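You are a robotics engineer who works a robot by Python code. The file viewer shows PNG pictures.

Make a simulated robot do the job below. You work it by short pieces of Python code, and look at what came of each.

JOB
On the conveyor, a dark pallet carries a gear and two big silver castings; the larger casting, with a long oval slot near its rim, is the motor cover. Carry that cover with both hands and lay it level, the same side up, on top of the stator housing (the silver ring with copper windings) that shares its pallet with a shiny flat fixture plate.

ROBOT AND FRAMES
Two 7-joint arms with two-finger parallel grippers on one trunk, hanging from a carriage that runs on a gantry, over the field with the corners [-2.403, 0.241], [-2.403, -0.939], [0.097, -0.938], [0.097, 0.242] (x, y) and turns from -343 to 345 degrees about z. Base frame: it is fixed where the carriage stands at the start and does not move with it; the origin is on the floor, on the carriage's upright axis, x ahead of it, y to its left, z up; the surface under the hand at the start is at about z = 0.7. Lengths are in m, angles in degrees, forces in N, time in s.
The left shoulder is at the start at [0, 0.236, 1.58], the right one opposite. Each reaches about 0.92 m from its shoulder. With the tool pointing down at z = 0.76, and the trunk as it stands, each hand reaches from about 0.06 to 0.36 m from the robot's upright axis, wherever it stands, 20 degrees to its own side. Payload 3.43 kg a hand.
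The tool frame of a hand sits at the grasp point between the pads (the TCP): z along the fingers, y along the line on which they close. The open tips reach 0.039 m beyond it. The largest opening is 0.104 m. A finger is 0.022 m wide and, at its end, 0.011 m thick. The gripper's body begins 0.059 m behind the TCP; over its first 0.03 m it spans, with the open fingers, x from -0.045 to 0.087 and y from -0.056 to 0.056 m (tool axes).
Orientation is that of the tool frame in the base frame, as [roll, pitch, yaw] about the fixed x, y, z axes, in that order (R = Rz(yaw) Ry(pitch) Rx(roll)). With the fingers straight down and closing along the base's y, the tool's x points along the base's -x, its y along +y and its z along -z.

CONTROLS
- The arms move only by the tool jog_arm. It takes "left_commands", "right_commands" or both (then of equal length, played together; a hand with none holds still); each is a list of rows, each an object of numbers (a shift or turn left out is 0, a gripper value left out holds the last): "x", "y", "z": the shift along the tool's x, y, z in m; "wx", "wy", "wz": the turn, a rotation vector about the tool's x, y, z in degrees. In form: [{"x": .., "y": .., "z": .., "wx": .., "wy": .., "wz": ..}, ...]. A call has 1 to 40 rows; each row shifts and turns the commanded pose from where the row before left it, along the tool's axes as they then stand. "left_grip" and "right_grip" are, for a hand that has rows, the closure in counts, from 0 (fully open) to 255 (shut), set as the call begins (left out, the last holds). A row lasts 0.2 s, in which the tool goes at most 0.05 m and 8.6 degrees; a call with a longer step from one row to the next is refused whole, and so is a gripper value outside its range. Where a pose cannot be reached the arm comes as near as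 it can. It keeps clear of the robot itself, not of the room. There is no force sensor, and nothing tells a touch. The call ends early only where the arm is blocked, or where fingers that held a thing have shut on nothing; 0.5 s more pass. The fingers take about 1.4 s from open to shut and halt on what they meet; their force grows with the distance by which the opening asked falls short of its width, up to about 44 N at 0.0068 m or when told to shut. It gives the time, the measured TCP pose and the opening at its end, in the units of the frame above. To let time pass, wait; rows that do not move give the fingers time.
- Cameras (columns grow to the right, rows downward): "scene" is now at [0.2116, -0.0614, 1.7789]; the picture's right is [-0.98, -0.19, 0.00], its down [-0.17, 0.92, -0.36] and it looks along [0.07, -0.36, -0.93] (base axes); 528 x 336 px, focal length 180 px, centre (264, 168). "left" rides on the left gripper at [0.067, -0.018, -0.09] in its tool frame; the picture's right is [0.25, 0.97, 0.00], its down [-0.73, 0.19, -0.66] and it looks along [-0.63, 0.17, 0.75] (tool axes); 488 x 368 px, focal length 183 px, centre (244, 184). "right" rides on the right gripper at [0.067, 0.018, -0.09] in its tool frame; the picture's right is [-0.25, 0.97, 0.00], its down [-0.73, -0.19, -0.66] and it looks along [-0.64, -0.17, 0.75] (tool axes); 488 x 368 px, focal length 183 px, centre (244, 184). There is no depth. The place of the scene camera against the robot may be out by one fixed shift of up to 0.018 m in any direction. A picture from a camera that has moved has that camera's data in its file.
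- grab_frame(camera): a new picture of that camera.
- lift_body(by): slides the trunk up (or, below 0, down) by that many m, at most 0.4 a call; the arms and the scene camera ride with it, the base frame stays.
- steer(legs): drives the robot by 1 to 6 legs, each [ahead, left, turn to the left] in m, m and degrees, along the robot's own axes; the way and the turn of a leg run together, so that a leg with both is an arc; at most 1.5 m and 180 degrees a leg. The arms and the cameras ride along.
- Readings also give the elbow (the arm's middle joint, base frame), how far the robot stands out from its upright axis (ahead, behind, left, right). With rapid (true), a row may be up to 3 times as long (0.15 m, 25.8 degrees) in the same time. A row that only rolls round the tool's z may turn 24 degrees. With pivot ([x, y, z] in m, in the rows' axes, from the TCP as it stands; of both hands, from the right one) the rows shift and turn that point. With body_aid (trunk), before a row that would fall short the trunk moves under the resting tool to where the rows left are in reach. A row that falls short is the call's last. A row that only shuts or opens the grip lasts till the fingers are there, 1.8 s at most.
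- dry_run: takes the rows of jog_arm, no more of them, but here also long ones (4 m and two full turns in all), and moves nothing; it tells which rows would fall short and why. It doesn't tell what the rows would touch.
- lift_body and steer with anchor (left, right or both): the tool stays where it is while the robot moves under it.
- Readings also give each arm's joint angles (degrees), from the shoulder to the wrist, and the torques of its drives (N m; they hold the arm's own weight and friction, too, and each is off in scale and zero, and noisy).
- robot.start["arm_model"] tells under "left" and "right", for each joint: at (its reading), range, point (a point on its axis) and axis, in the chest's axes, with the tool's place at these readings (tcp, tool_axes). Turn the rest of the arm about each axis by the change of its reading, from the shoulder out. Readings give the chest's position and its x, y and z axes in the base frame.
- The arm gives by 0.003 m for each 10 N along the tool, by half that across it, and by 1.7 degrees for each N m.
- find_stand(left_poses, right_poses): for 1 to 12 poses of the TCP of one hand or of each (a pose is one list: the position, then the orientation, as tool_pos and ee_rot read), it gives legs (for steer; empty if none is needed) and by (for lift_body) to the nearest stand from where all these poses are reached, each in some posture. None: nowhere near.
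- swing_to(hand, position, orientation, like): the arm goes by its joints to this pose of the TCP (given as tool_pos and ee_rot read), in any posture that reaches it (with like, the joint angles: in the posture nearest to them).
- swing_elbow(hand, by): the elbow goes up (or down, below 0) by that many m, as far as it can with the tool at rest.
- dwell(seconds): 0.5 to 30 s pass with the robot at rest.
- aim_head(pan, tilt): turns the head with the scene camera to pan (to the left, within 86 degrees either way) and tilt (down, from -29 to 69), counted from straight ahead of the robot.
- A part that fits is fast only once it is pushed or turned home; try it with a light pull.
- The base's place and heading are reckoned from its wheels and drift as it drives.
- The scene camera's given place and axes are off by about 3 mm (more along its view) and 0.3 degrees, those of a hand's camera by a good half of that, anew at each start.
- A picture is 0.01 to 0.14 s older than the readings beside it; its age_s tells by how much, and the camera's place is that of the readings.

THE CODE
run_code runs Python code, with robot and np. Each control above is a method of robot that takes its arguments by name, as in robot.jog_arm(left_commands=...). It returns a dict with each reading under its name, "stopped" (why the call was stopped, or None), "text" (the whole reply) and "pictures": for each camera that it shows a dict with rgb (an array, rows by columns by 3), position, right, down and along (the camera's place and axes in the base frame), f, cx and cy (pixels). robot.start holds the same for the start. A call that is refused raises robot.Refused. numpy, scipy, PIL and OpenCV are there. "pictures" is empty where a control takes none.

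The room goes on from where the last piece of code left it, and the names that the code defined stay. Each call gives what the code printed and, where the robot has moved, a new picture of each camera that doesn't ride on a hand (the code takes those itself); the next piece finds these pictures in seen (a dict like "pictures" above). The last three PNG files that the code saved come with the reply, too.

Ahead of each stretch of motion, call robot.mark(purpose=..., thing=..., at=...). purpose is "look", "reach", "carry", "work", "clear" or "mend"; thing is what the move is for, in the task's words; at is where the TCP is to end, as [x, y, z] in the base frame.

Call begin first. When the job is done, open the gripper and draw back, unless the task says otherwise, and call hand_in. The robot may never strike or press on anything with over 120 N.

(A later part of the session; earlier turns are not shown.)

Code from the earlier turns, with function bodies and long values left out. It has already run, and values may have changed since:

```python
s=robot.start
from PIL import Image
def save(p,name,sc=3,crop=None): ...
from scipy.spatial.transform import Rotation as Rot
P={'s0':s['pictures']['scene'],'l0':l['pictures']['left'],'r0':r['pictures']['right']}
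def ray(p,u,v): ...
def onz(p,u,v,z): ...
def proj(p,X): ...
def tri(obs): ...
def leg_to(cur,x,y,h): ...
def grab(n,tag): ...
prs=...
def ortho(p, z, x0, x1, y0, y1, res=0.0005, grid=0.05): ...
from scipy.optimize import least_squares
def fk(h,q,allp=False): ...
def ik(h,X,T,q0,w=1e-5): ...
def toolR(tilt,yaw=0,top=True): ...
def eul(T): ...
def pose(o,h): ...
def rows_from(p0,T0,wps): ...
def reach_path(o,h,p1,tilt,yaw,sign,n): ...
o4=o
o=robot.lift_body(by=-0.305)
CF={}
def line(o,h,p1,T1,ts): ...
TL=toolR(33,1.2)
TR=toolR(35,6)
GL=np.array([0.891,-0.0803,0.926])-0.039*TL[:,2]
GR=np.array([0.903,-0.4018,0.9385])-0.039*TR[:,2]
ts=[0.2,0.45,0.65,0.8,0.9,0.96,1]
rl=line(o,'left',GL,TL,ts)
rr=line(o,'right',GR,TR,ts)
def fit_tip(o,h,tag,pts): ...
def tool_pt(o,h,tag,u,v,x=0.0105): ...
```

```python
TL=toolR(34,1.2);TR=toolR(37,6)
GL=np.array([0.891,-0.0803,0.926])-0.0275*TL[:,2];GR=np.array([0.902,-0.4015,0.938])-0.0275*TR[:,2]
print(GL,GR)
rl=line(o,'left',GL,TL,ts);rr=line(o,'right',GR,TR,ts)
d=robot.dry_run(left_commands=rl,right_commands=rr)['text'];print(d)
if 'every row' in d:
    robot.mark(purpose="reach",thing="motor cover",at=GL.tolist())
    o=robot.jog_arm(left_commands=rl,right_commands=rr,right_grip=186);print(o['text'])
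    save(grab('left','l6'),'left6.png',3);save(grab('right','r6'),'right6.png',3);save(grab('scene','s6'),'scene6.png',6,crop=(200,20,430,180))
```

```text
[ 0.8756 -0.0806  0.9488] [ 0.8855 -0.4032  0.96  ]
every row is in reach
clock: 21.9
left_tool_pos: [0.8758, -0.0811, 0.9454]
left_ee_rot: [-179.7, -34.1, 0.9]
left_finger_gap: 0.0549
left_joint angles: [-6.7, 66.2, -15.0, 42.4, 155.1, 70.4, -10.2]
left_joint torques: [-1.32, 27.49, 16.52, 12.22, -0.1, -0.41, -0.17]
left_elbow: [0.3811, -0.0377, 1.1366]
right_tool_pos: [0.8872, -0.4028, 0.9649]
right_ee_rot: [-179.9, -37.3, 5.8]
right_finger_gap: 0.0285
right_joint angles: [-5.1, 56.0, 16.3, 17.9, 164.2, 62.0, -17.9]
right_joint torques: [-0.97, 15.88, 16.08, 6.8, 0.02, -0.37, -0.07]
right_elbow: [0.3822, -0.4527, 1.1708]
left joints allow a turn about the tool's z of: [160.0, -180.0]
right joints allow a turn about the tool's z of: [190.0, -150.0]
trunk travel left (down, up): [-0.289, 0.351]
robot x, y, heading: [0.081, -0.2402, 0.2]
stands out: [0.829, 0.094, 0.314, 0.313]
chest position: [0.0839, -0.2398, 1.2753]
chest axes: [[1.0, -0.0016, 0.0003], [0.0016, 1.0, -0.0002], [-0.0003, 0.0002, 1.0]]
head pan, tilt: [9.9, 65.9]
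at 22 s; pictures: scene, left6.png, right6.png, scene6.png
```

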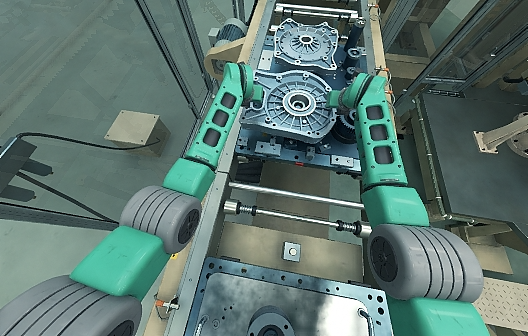

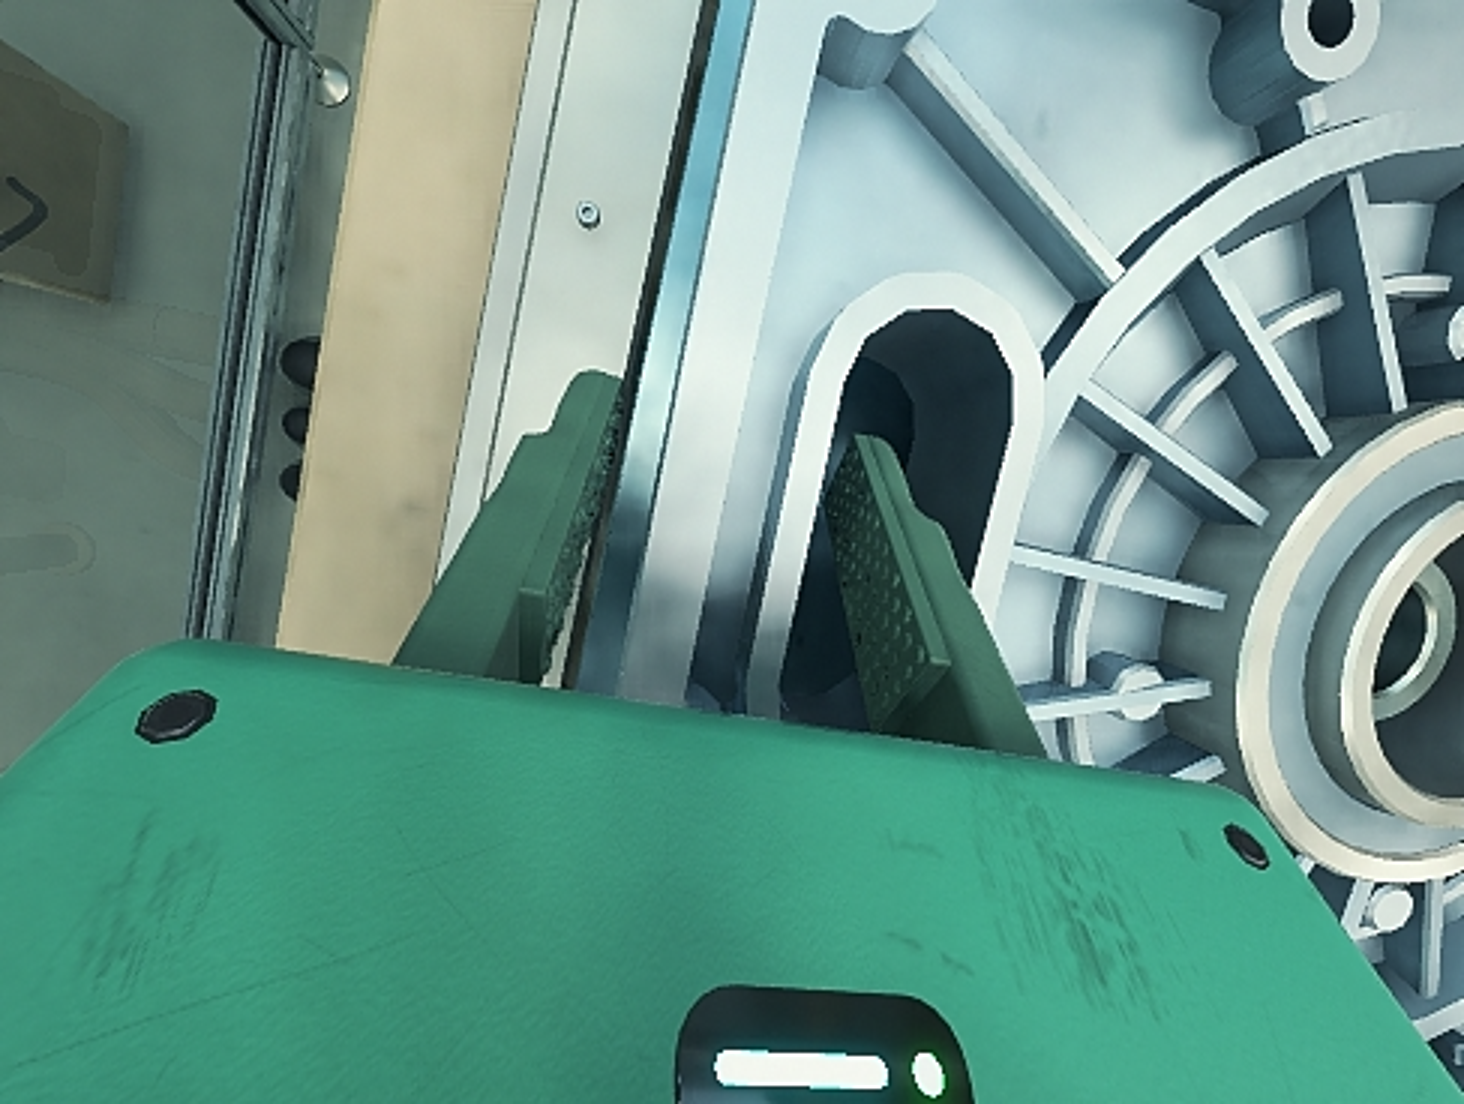

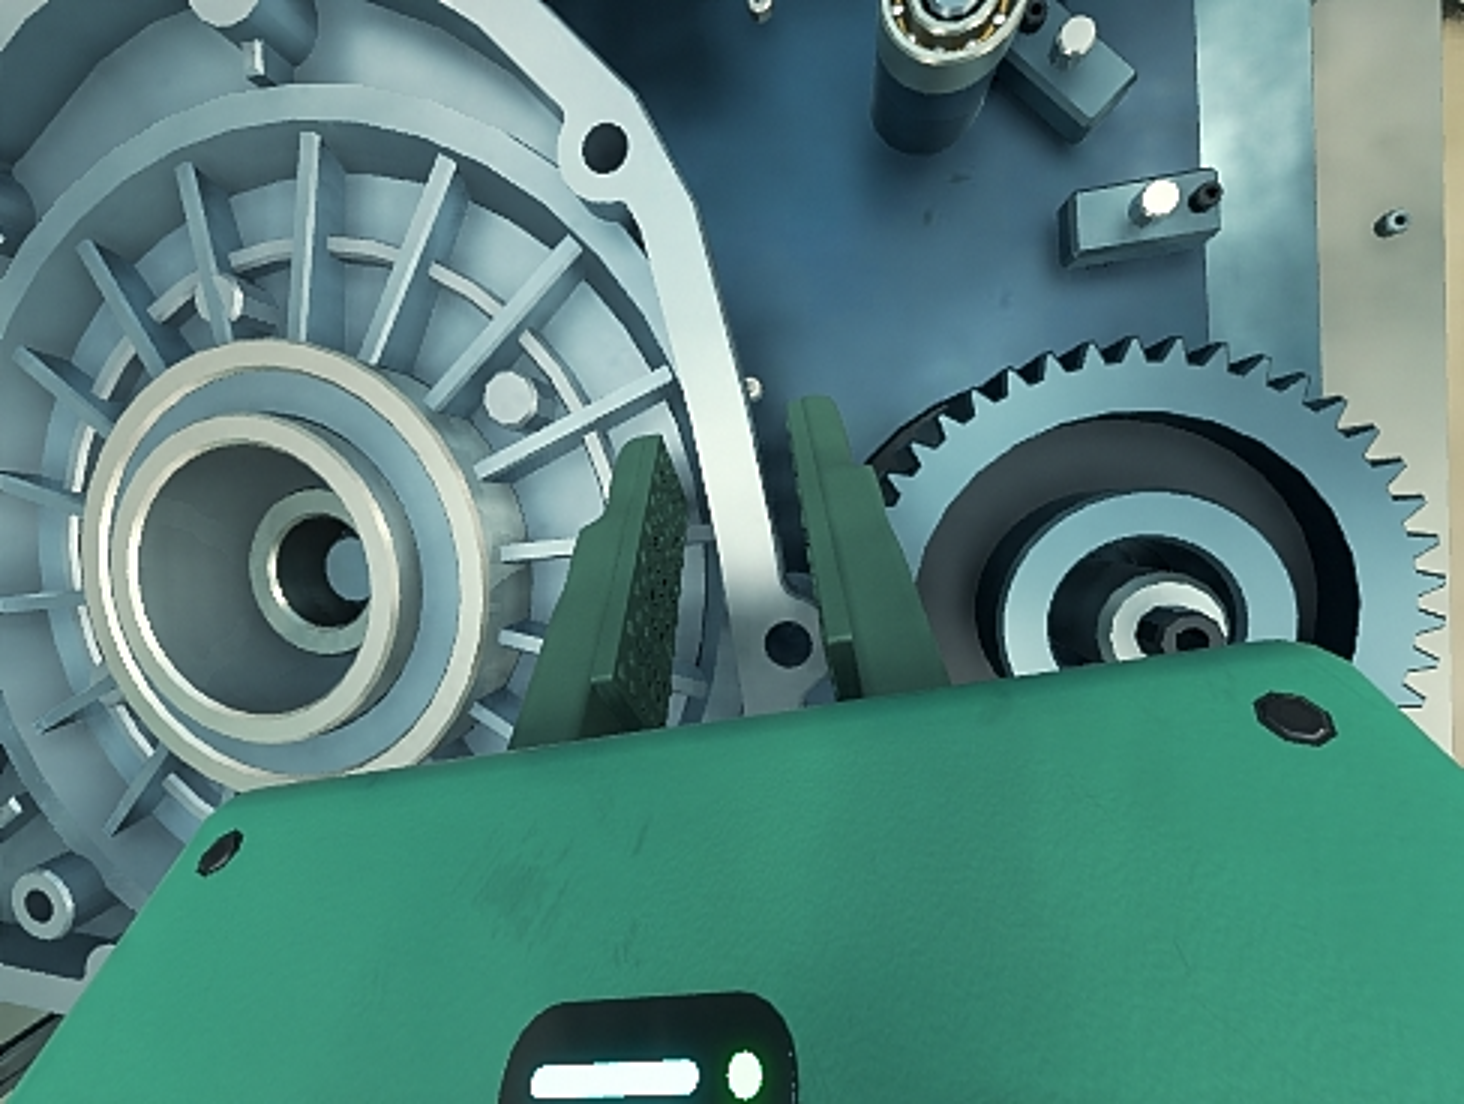

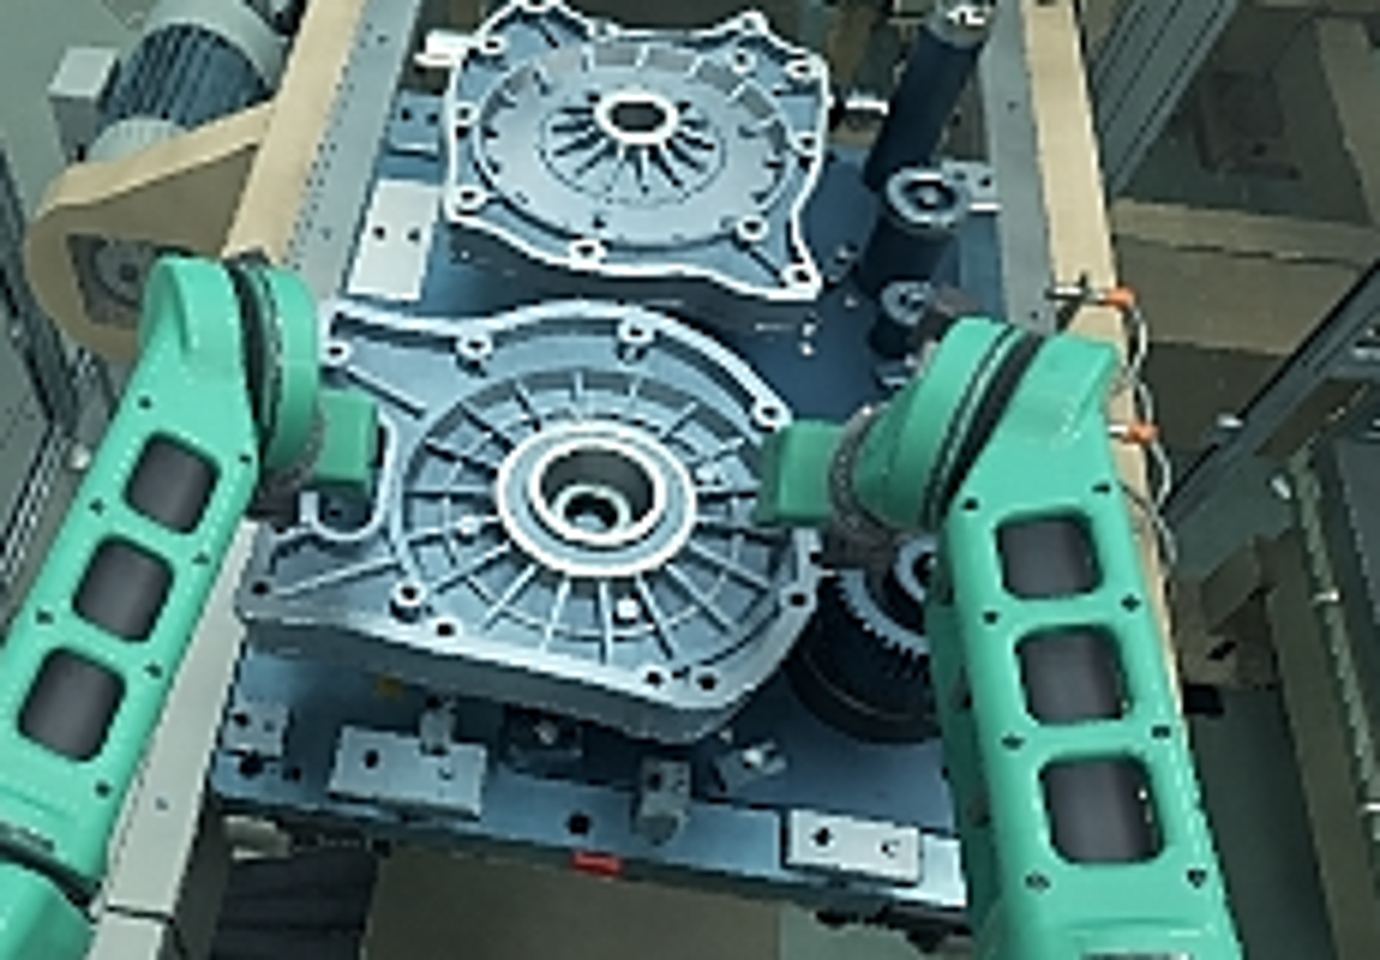

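```python
o6=o
def shift_rows(o,h,ds):
    p,T=pose(o,h);return [dict(zip('xyz',map(float,T.T@np.array(d)))) for d in ds]
o=robot.jog_arm(right_commands=shift_rows(o,'right',[[0.001,0,0.008]]))
print(o['right_tool_pos'],o['right_ee_rot'],o['right_joint torques'],o['left_tool_pos'])
o7=o
if o['right_tool_pos'][2]<0.9675:
    o=robot.jog_arm(left_commands=[{}],right_commands=[{}],left_grip=255,right_grip=255);print(o['text'])
save(grab('left','l7'),'left7.png',2);save(grab('right','r7'),'right7.png',2);grab('scene','s7');
```

```text
[0.8871, -0.4039, 0.9666] [179.9, -37.0, 5.9] [-1.01, 19.58, 21.48, 10.13, -0.04, -0.66, 0.01] [0.8757, -0.0812, 0.9454]
clock: 23.9
left_tool_pos: [0.8759, -0.0814, 0.9454]
left_ee_rot: [-179.7, -34.1, 0.9]
left_finger_gap: 0.0323
left_joint angles: [-6.7, 66.4, -15.0, 42.1, 155.2, 70.2, -10.1]
left_joint torques: [0.85, 28.6, 16.69, 12.35, -0.51, -0.56, -0.16]
left_elbow: [0.3783, -0.0379, 1.1359]
right_tool_pos: [0.8855, -0.4021, 0.9664]
right_ee_rot: [-179.8, -37.0, 6.1]
right_finger_gap: 0.0152
right_joint angles: [-5.2, 56.8, 15.8, 17.5, 164.1, 62.3, -18.2]
right_joint torques: [1.93, 20.56, 21.86, 9.55, -0.8, -0.99, 0.01]
right_elbow: [0.3814, -0.4482, 1.1761]
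left joints allow a turn about the tool's z of: [160.0, -180.0]
right joints allow a turn about the tool's z of: [190.0, -150.0]
trunk travel left (down, up): [-0.289, 0.351]
robot x, y, heading: [0.0811, -0.2402, 0.2]
stands out: [0.827, 0.094, 0.315, 0.313]
chest position: [0.0838, -0.2395, 1.2752]
chest axes: [[1.0, -0.0016, 0.0001], [0.0016, 1.0, 0.0002], [-0.0001, -0.0002, 1.0]]
head pan, tilt: [9.9, 65.9]
at 24 s; pictures: scene, left7.png, right7.png
```

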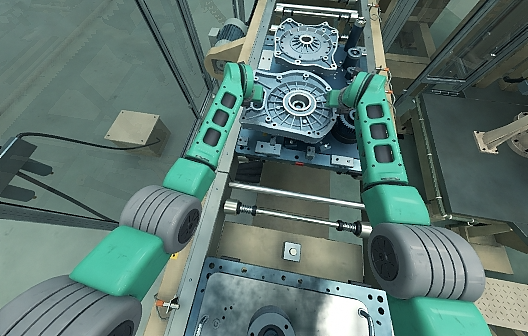

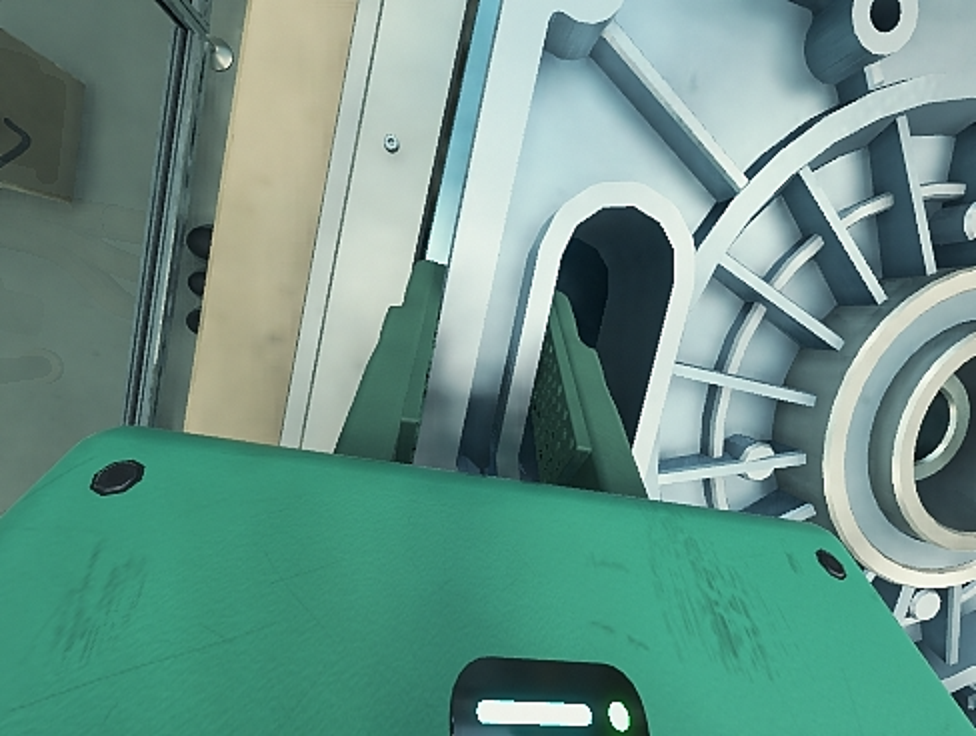

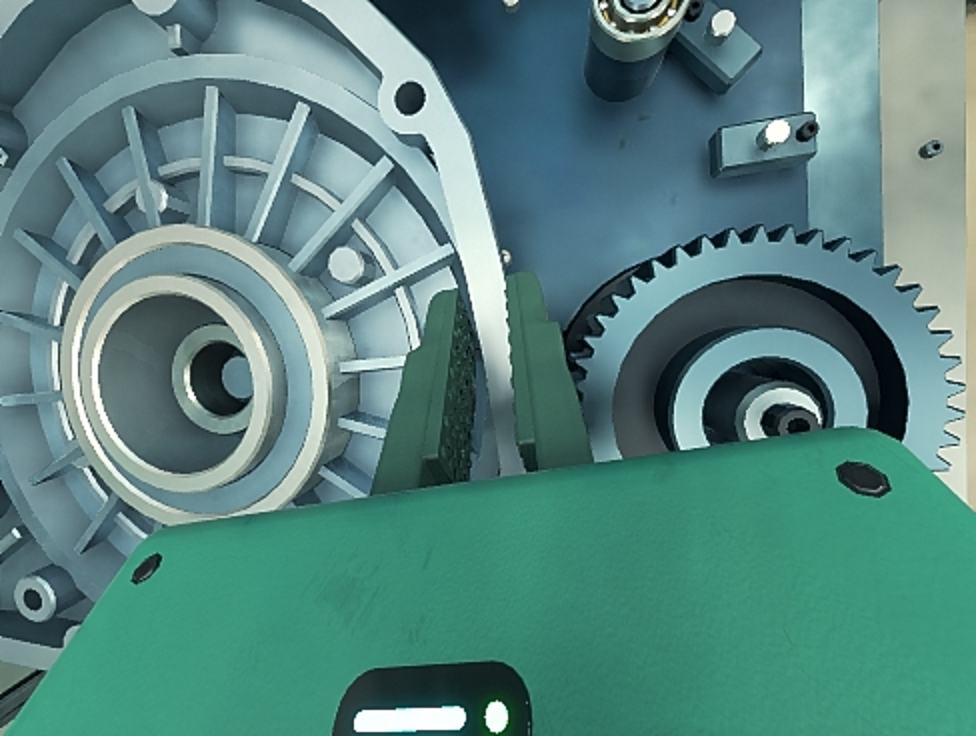

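```python
o8=o
robot.mark(purpose="carry",thing="motor cover",at=[-0.25,-0.22,1.08])
o=robot.lift_body(by=0.045);print(o['text'])
save(grab('left','l8'),'left8.png',2);save(grab('right','r8'),'right8.png',2);save(grab('scene','s8'),'scene8.png',6,crop=(200,20,430,180))
```

```text
clock: 25.1
left_tool_pos: [0.8661, -0.0821, 0.9796]
left_ee_rot: [-179.7, -32.7, 1.0]
left_finger_gap: 0.0323
left_joint angles: [-6.8, 66.0, -15.3, 42.0, 155.2, 70.8, -10.3]
left_joint torques: [1.45, 39.75, 25.8, 20.08, -0.98, -2.05, -0.1]
left_elbow: [0.3791, -0.0392, 1.1843]
right_tool_pos: [0.8782, -0.4022, 0.9992]
right_ee_rot: [-179.7, -35.4, 6.1]
right_finger_gap: 0.0152
right_joint angles: [-5.1, 56.8, 14.8, 18.1, 164.0, 63.3, -18.7]
right_joint torques: [1.39, 28.5, 32.62, 15.98, -0.84, -2.79, 0.1]
right_elbow: [0.3835, -0.4522, 1.2155]
trunk travel left (down, up): [-0.334, 0.306]
robot x, y, heading: [0.081, -0.2402, 0.2]
stands out: [0.818, 0.094, 0.315, 0.313]
chest position: [0.0811, -0.2395, 1.3213]
chest axes: [[1.0, -0.0016, -0.0029], [0.0016, 1.0, 0.0], [0.0029, 0.0, 1.0]]
head pan, tilt: [9.9, 65.9]
at 25 s; pictures: scene, left8.png, right8.png, scene8.png
```

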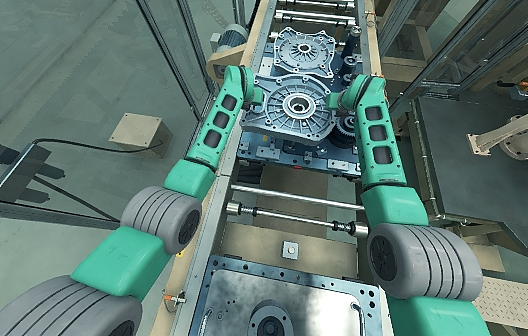

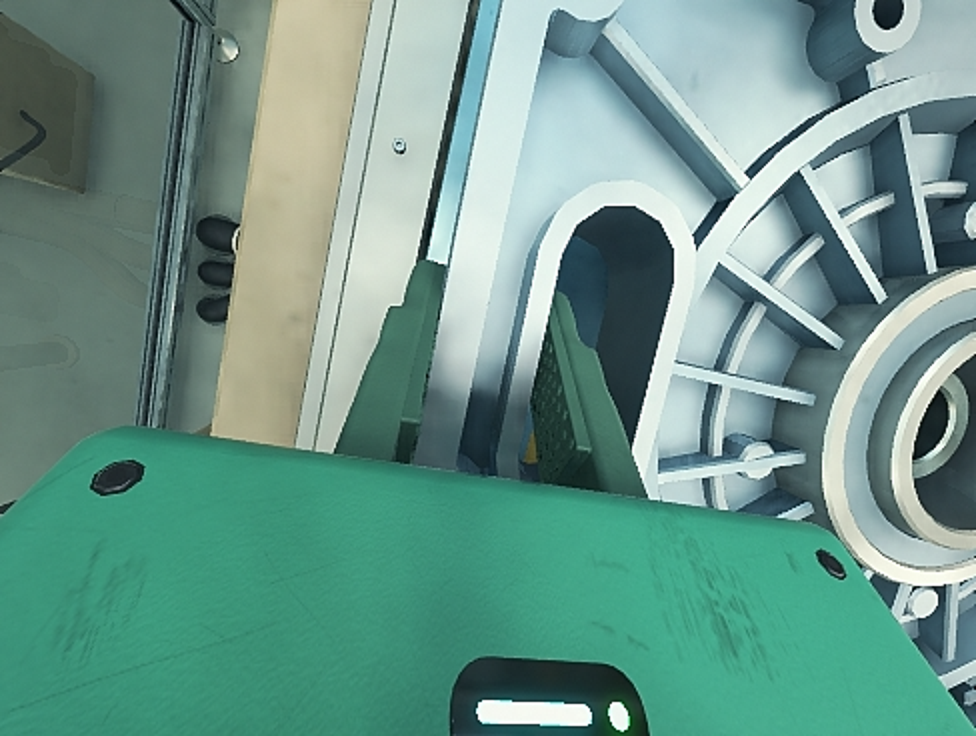

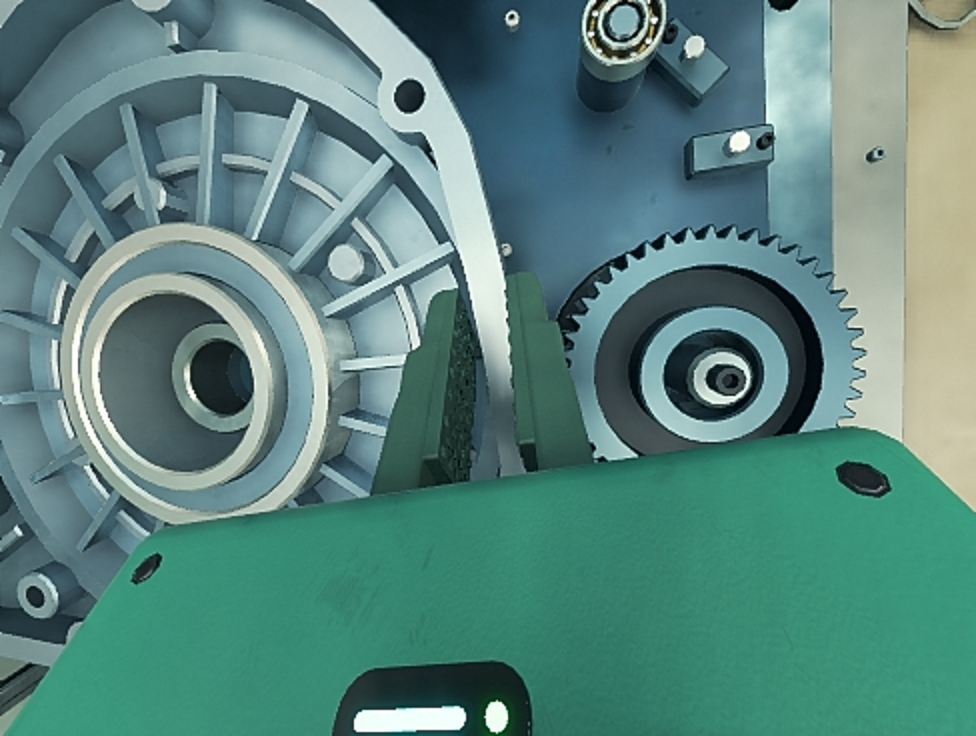

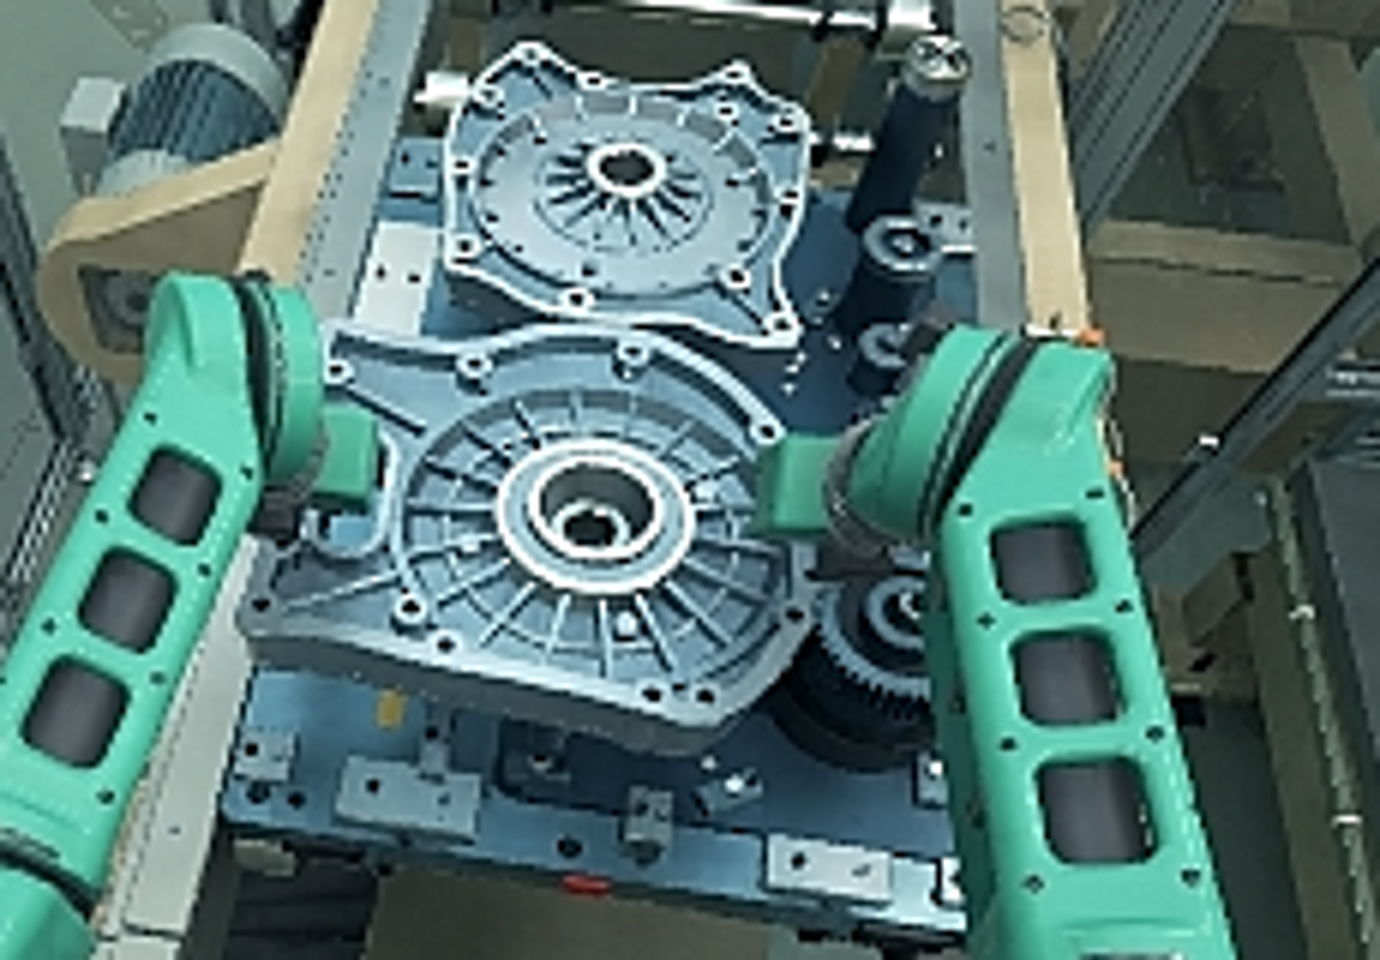

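```python
o=robot.lift_body(by=0.17);print(o['text'])
grab('left','l9');grab('right','r9');grab('scene','s9')
# scene camera offset from cover holes (s6 crop, 6x from (200,20))
sp={'h_corner':(260,588),'h_far1':(473,346),'h_far2':(636,332),'h_r1':(768,412),'h_r2':(798,598)}
def shifted(p,d): q=dict(p);q['position']=p['position']+d;return q
r_=least_squares(lambda d:np.concatenate([proj(shifted(P['s6'],d),CF[k])-[200+u/6,20+v/6] for k,(u,v) in sp.items()]),np.zeros(3));print('scene offset',r_.x,r_.fun.round(2))
dS=r_.x
s2=shifted(P['s2'],Rot.from_euler('z',-90.4,degrees=True).apply(dS))
XS=[]
for a,b in prs:
    X,e=tri([(s2,140+a[0]/8,90+a[1]/8),(P['l1'],260+b[0]/6,30+b[1]/6)]);print(X,e);XS.append(X)
Image.fromarray(np.hstack([P['l9']['rgb'],P['r9']['rgb']])).resize((1464,552)).save('a.png')
save(P['s9'],'scene9.png',6,crop=(200,20,430,220))
```

```text
clock: 27.8
left_tool_pos: [0.8669, -0.0821, 1.1498]
left_ee_rot: [-179.8, -32.8, 1.0]
left_finger_gap: 0.0323
left_joint angles: [-6.8, 67.1, -17.3, 42.7, 155.4, 70.5, -10.2]
left_joint torques: [1.76, 39.81, 25.43, 19.7, -1.02, -2.01, -0.18]
left_elbow: [0.38, -0.0403, 1.3524]
right_tool_pos: [0.88, -0.4027, 1.1699]
right_ee_rot: [-179.7, -35.4, 6.1]
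right_finger_gap: 0.0152
right_joint angles: [-5.1, 56.8, 14.9, 17.8, 164.0, 63.1, -18.7]
right_joint torques: [1.67, 27.98, 31.92, 15.27, -0.78, -2.76, 0.07]
right_elbow: [0.3808, -0.4518, 1.3859]
trunk travel left (down, up): [-0.504, 0.136]
robot x, y, heading: [0.081, -0.2402, 0.2]
stands out: [0.819, 0.094, 0.315, 0.313]
chest position: [0.0812, -0.2389, 1.4905]
chest axes: [[1.0, -0.0016, -0.0026], [0.0016, 1.0, 0.0], [0.0026, 0.0, 1.0]]
head pan, tilt: [9.9, 65.9]
scene offset [ 0.0084  0.0033 -0.0016] [-0.1   0.05  0.22 -0.1  -0.24  0.02  0.29  0.19 -0.15 -0.16]
[-0.3844 -0.5532  1.0259] [array([-0.7,  0.9]), array([-1.5,  1.6])]
[-0.0573 -0.5008  1.0301] [array([-0.3,  1. ]), array([-1.4,  1.7])]
[-0.3761 -0.409   1.037 ] [array([-0.2,  0.9]), array([-1. ,  2.3])]
[-0.3077 -0.2927  1.0382] [array([0.1, 0.9]), array([-0.9,  2.9])]
[-0.1671 -0.2945  1.0328] [array([-0. ,  0.9]), array([-1.4,  2.5])]
[-0.1679 -0.535   1.0298] [array([-0.5,  1. ]), array([-1.4,  1.8])]
[-0.365  -0.2912  1.0391] [array([0.1, 0.8]), array([-0.5,  2.6])]
[-0.1018 -0.3903  1.0423] [array([-0.2,  0.9]), array([-1.3,  1.9])]
[-0.1043 -0.4368  1.0433] [array([-0.3,  1.1]), array([-1.6,  2.2])]
[-0.4263 -0.5501  0.853 ] [array([-0.4,  0.8]), array([-0.9,  1.5])]
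[-0.1858 -0.2129  0.9136] [array([-0.3, -2.9]), array([ 3.6, -9. ])]
[ 0.0841 -0.4956  0.9439] [array([-0.3,  1. ]), array([-1.2,  1.6])]
at 28 s; pictures: scene, a.png, scene9.png
```

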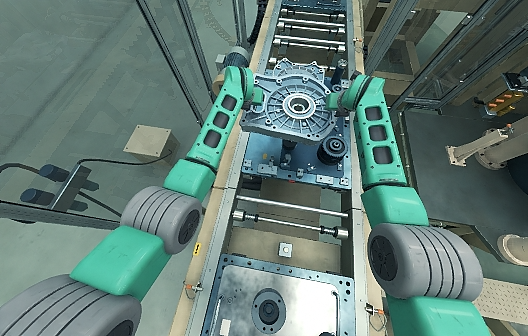

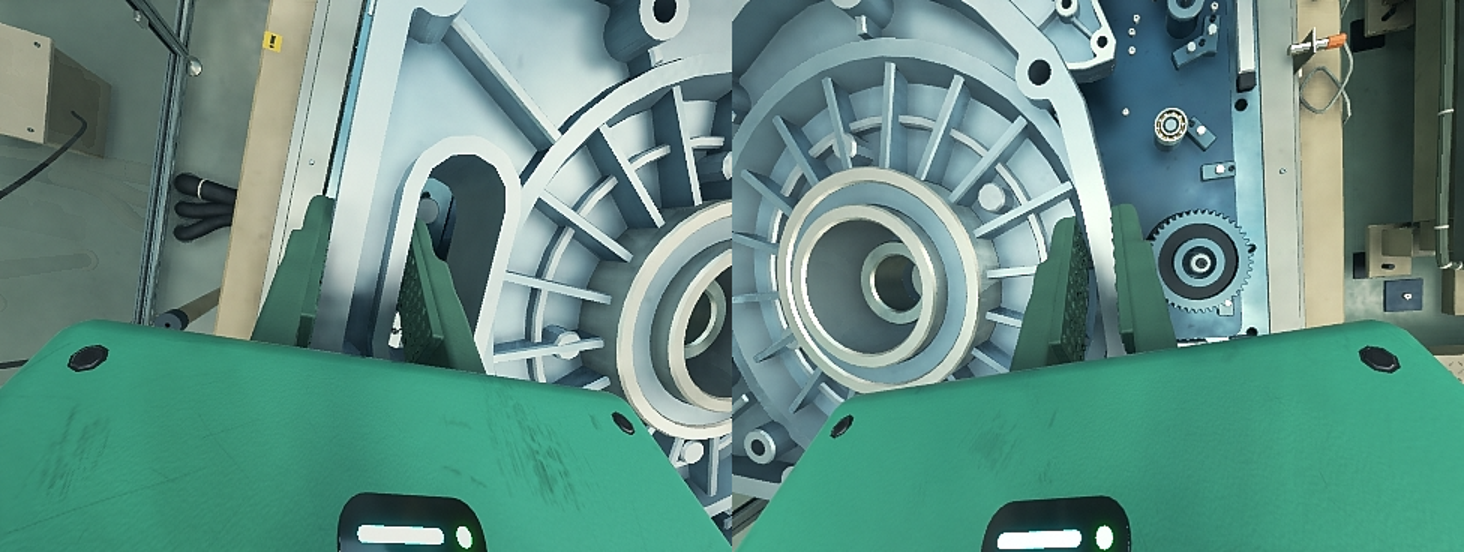

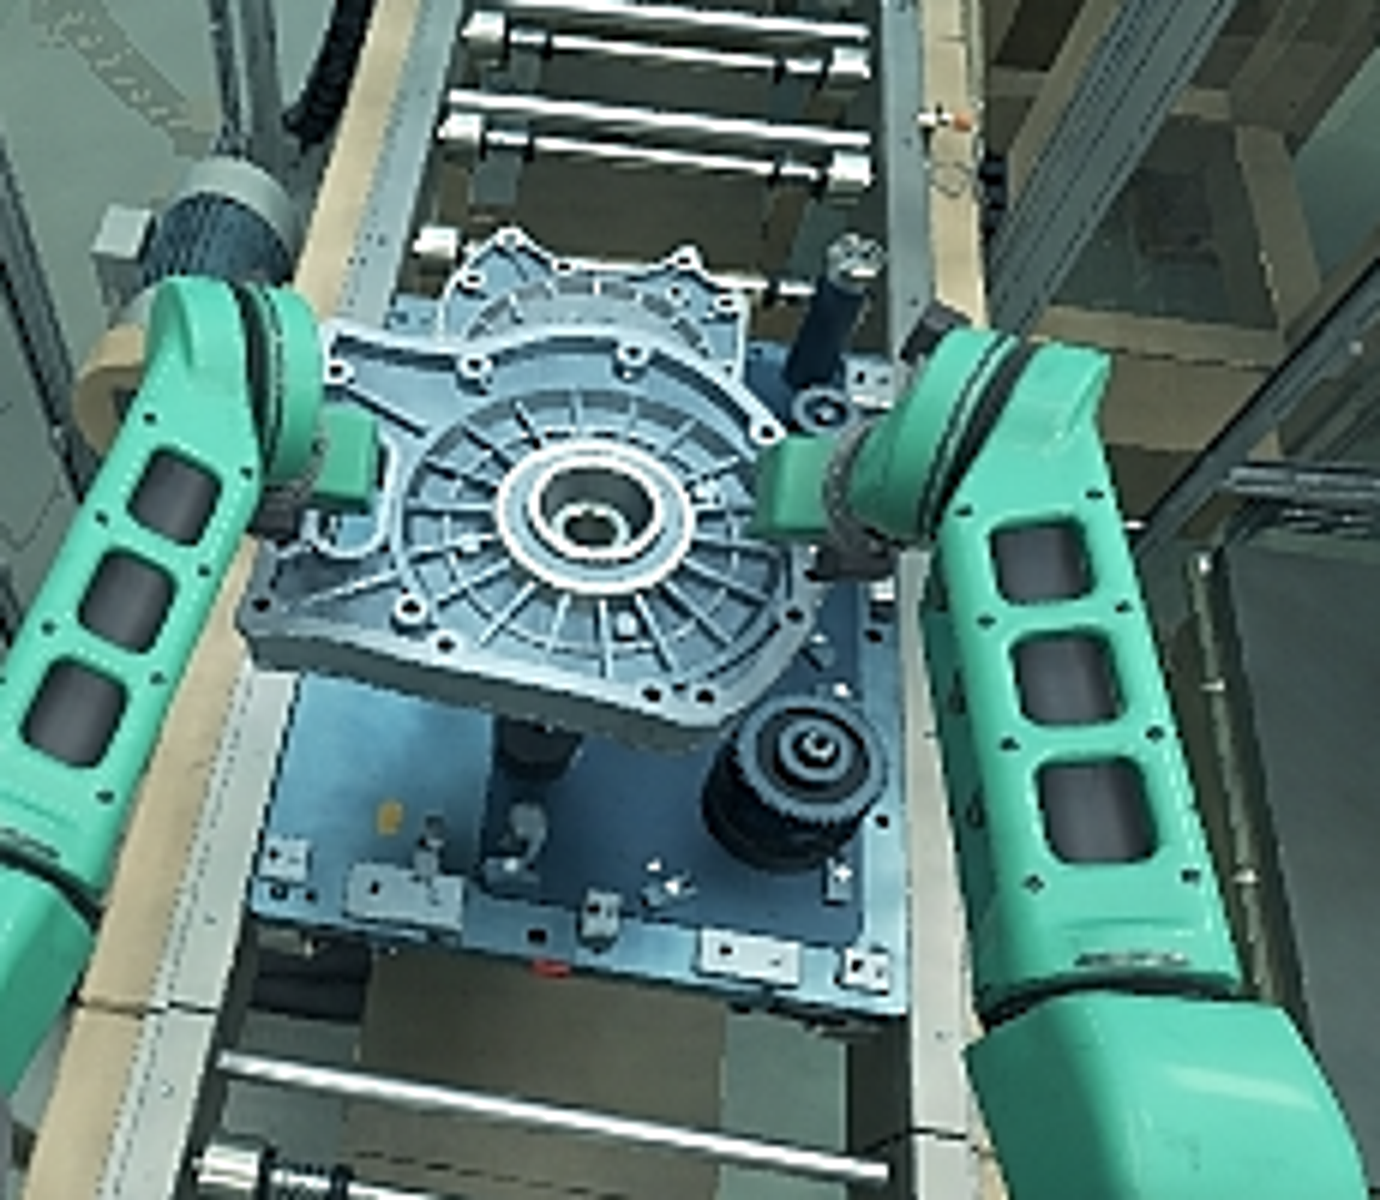

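```python
o9=o
o=robot.steer(legs=[[-0.76,-0.104,0]]);print(o['text'])
grab('left','l10');grab('right','r10');grab('scene','s10')
Image.fromarray(np.hstack([P['l10']['rgb'],P['r10']['rgb']])).resize((1464,552)).save('a.png')
save(P['s10'],'scene10.png',7,crop=(210,60,400,250))
```

```text
clock: 32.2
left_tool_pos: [0.1134, -0.1883, 1.1498]
left_ee_rot: [-179.8, -32.7, 0.7]
left_finger_gap: 0.0323
left_joint angles: [-6.8, 66.8, -17.3, 43.3, 155.2, 70.8, -10.4]
left_joint torques: [1.48, 39.36, 25.29, 19.67, -1.03, -2.12, -0.11]
left_elbow: [-0.3741, -0.1405, 1.3476]
right_tool_pos: [0.1231, -0.5077, 1.1707]
right_ee_rot: [-179.8, -35.4, 5.7]
right_finger_gap: 0.0152
right_joint angles: [-5.1, 56.4, 15.3, 17.9, 164.0, 63.4, -18.7]
right_joint torques: [1.68, 27.86, 32.07, 15.34, -0.72, -2.89, 0.15]
right_elbow: [-0.3741, -0.553, 1.3868]
trunk travel left (down, up): [-0.504, 0.136]
robot x, y, heading: [-0.6729, -0.3439, -0.4]
stands out: [0.818, 0.094, 0.315, 0.313]
chest position: [-0.6732, -0.3403, 1.4916]
chest axes: [[1.0, -0.0084, -0.0026], [0.0084, 1.0, -0.0001], [0.0026, 0.0, 1.0]]
head pan, tilt: [9.9, 65.9]
at 32 s; pictures: scene, a.png, scene10.png
```

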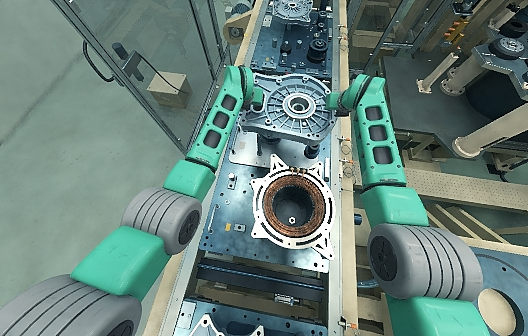

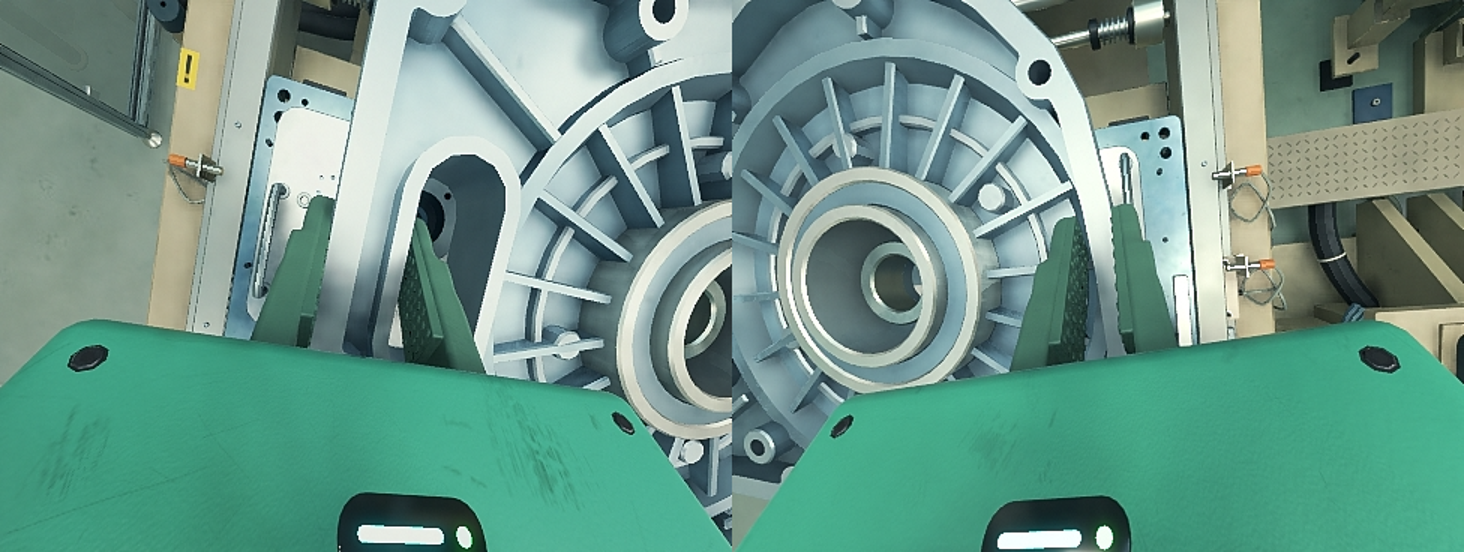

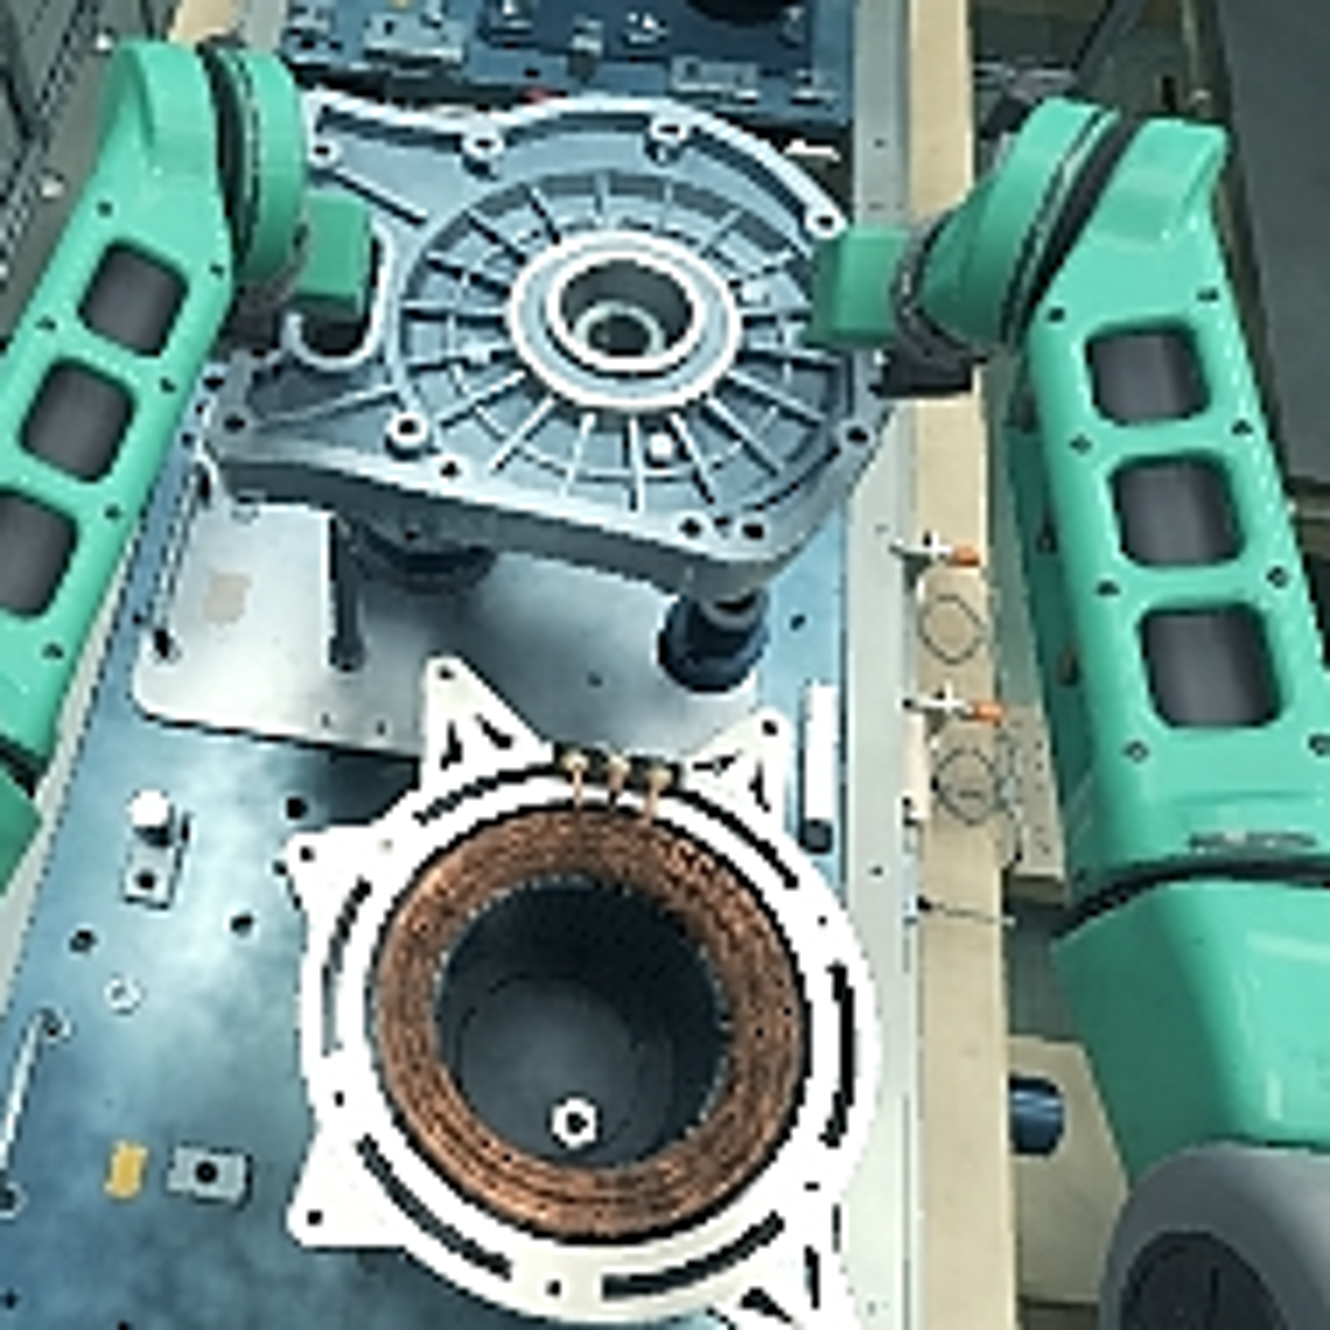

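```python
o10=o
s10=shifted(P['s10'],dS)
c7=lambda u,v:(210+u/7,60+v/7)
hs=[(553,1288),(339,1098),(386,845),(823,919),(811,1186)]
for z in(1.025,1.035,1.045):
    H=np.array([onz(s10,*c7(*h),z) for h in hs])
    r_=least_squares(lambda v:np.linalg.norm(H[:,:2]-v[:2],axis=1)-v[2],[-0.24,-0.41,0.14]);print(z,r_.x,r_.fun)
for i,uv in [(1,(770,727)),(2,(553,1288)),(3,(339,1098)),(4,(386,845)),(5,(823,919)),(6,(315,1217)),(7,(575,763)),(8,(658,776))]:
    a,b=prs[i];print(i,tri([(s2,140+a[0]/8,90+a[1]/8),(P['l1'],260+b[0]/6,30+b[1]/6),(s10,*c7(*uv))]))
HUB=np.array([0.8855,-0.2715,0.9495])
def fit_cover(p,pts,g):
    def f(v): return np.concatenate([proj(p,v[:3]+Rot.from_rotvec(v[3:]).apply(CF[k]-HUB))-np.array(uv) for k,uv in pts.items()])
    r_=least_squares(f,np.r_[g,0,0,0]);print('cover',r_.x[:3],np.degrees(r_.x[3:]),r_.fun.round(2));return r_.x
fit_cover(s10,{k:c7(*v) for k,v in {'h_corner':(234,424),'h_far1':(482,145),'h_far2':(669,132),'h_r1':(824,221),'h_r2':(857,435)}.items()},[0.12,-0.38,1.15])
def hub_now(o):
    r=[]
    for h in('left','right'):
        p0,T0=pose(o8,h);p,T=pose(o,h);r.append(p+T@T0.T@(HUB-p0))
    return np.mean(r,0)
print(hub_now(o))
```

```text
1.025 [-0.2321 -0.4127  0.14  ] [ 0.0004 -0.0002  0.      0.0002 -0.0004]
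1.035 [-0.2346 -0.4115  0.1379] [ 0.0004 -0.0002  0.      0.0002 -0.0004]
1.045 [-0.2371 -0.4102  0.1358] [ 0.0004 -0.0002  0.      0.0002 -0.0004]
1 (array([-0.0552, -0.5013,  1.0289]), [array([-0.7,  0.9]), array([-1.2,  1.6]), array([0.1, 0.4])])
2 (array([-0.3746, -0.4093,  1.0347]), [array([-0.5,  1. ]), array([-0.7,  2. ]), array([0.2, 0.6])])
3 (array([-0.3048, -0.2925,  1.0349]), [array([-0.5,  1. ]), array([-0.6,  2.9]), array([0.2, 0.8])])
4 (array([-0.1646, -0.2941,  1.0312]), [array([-0.5,  1. ]), array([-0.9,  2.4]), array([0.2, 0.6])])
5 (array([-0.1665, -0.5349,  1.0291]), [array([-0.7,  1.1]), array([-1.1,  1.6]), array([0.3, 0.5])])
6 (array([-0.3625, -0.291 ,  1.0353]), [array([-0.4,  0.9]), array([-0.2,  2.6]), array([0.2, 0.8])])
7 (array([-0.1011, -0.3904,  1.0419]), [array([-0.3,  0.9]), array([-1.3,  1.9]), array([0. , 0.1])])
8 (array([-0.1025, -0.4371,  1.0423]), [array([-0.6,  1.1]), array([-1.5,  2.2]), array([0.1, 0.4])])
cover [ 0.1217 -0.3781  1.1535] [-0.2901  1.084  -0.4849] [-0.04  0.03  0.13  0.08 -0.15 -0.25  0.07  0.27 -0.01 -0.12]
[ 0.1229 -0.3778  1.1537]
at 32 s; pictures: none, as the robot has not moved
```

```python
robot.mark(purpose="carry",thing="motor cover",at=[-0.25,-0.233,1.075])
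o=robot.steer(legs=[[-0.365,-0.046,0]]);print(o['text']);print(hub_now(o))
grab('left','l11');grab('right','r11');grab('scene','s11')
Image.fromarray(np.hstack([P['l11']['rgb'],P['r11']['rgb']])).resize((1952,736)).save('a.png')
save(P['s11'],'scene11.png',7,crop=(210,60,400,200))
```

```text
clock: 35.0
left_tool_pos: [-0.2538, -0.2322, 1.1493]
left_ee_rot: [-179.9, -32.5, 0.5]
left_finger_gap: 0.0323
left_joint angles: [-6.7, 66.7, -17.1, 43.3, 155.3, 71.2, -10.7]
left_joint torques: [-0.79, 39.64, 25.29, 19.74, -0.6, -2.0, -0.13]
left_elbow: [-0.7413, -0.1833, 1.3522]
right_tool_pos: [-0.248, -0.5528, 1.1695]
right_ee_rot: [-179.5, -35.1, 5.6]
right_finger_gap: 0.0152
right_joint angles: [-5.1, 55.6, 16.1, 18.3, 163.9, 64.0, -19.0]
right_joint torques: [0.18, 28.2, 32.5, 16.03, -0.01, -2.77, 0.09]
right_elbow: [-0.7433, -0.5972, 1.3856]
trunk travel left (down, up): [-0.504, 0.136]
robot x, y, heading: [-1.0375, -0.3811, -0.8]
stands out: [0.816, 0.094, 0.315, 0.313]
chest position: [-1.0406, -0.3833, 1.4914]
chest axes: [[0.9999, -0.0114, -0.0027], [0.0114, 0.9999, 0.0], [0.0027, 0.0, 1.0]]
head pan, tilt: [9.9, 65.9]
[-0.2468 -0.4223  1.1532]
at 35 s; pictures: scene, a.png, scene11.png
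```

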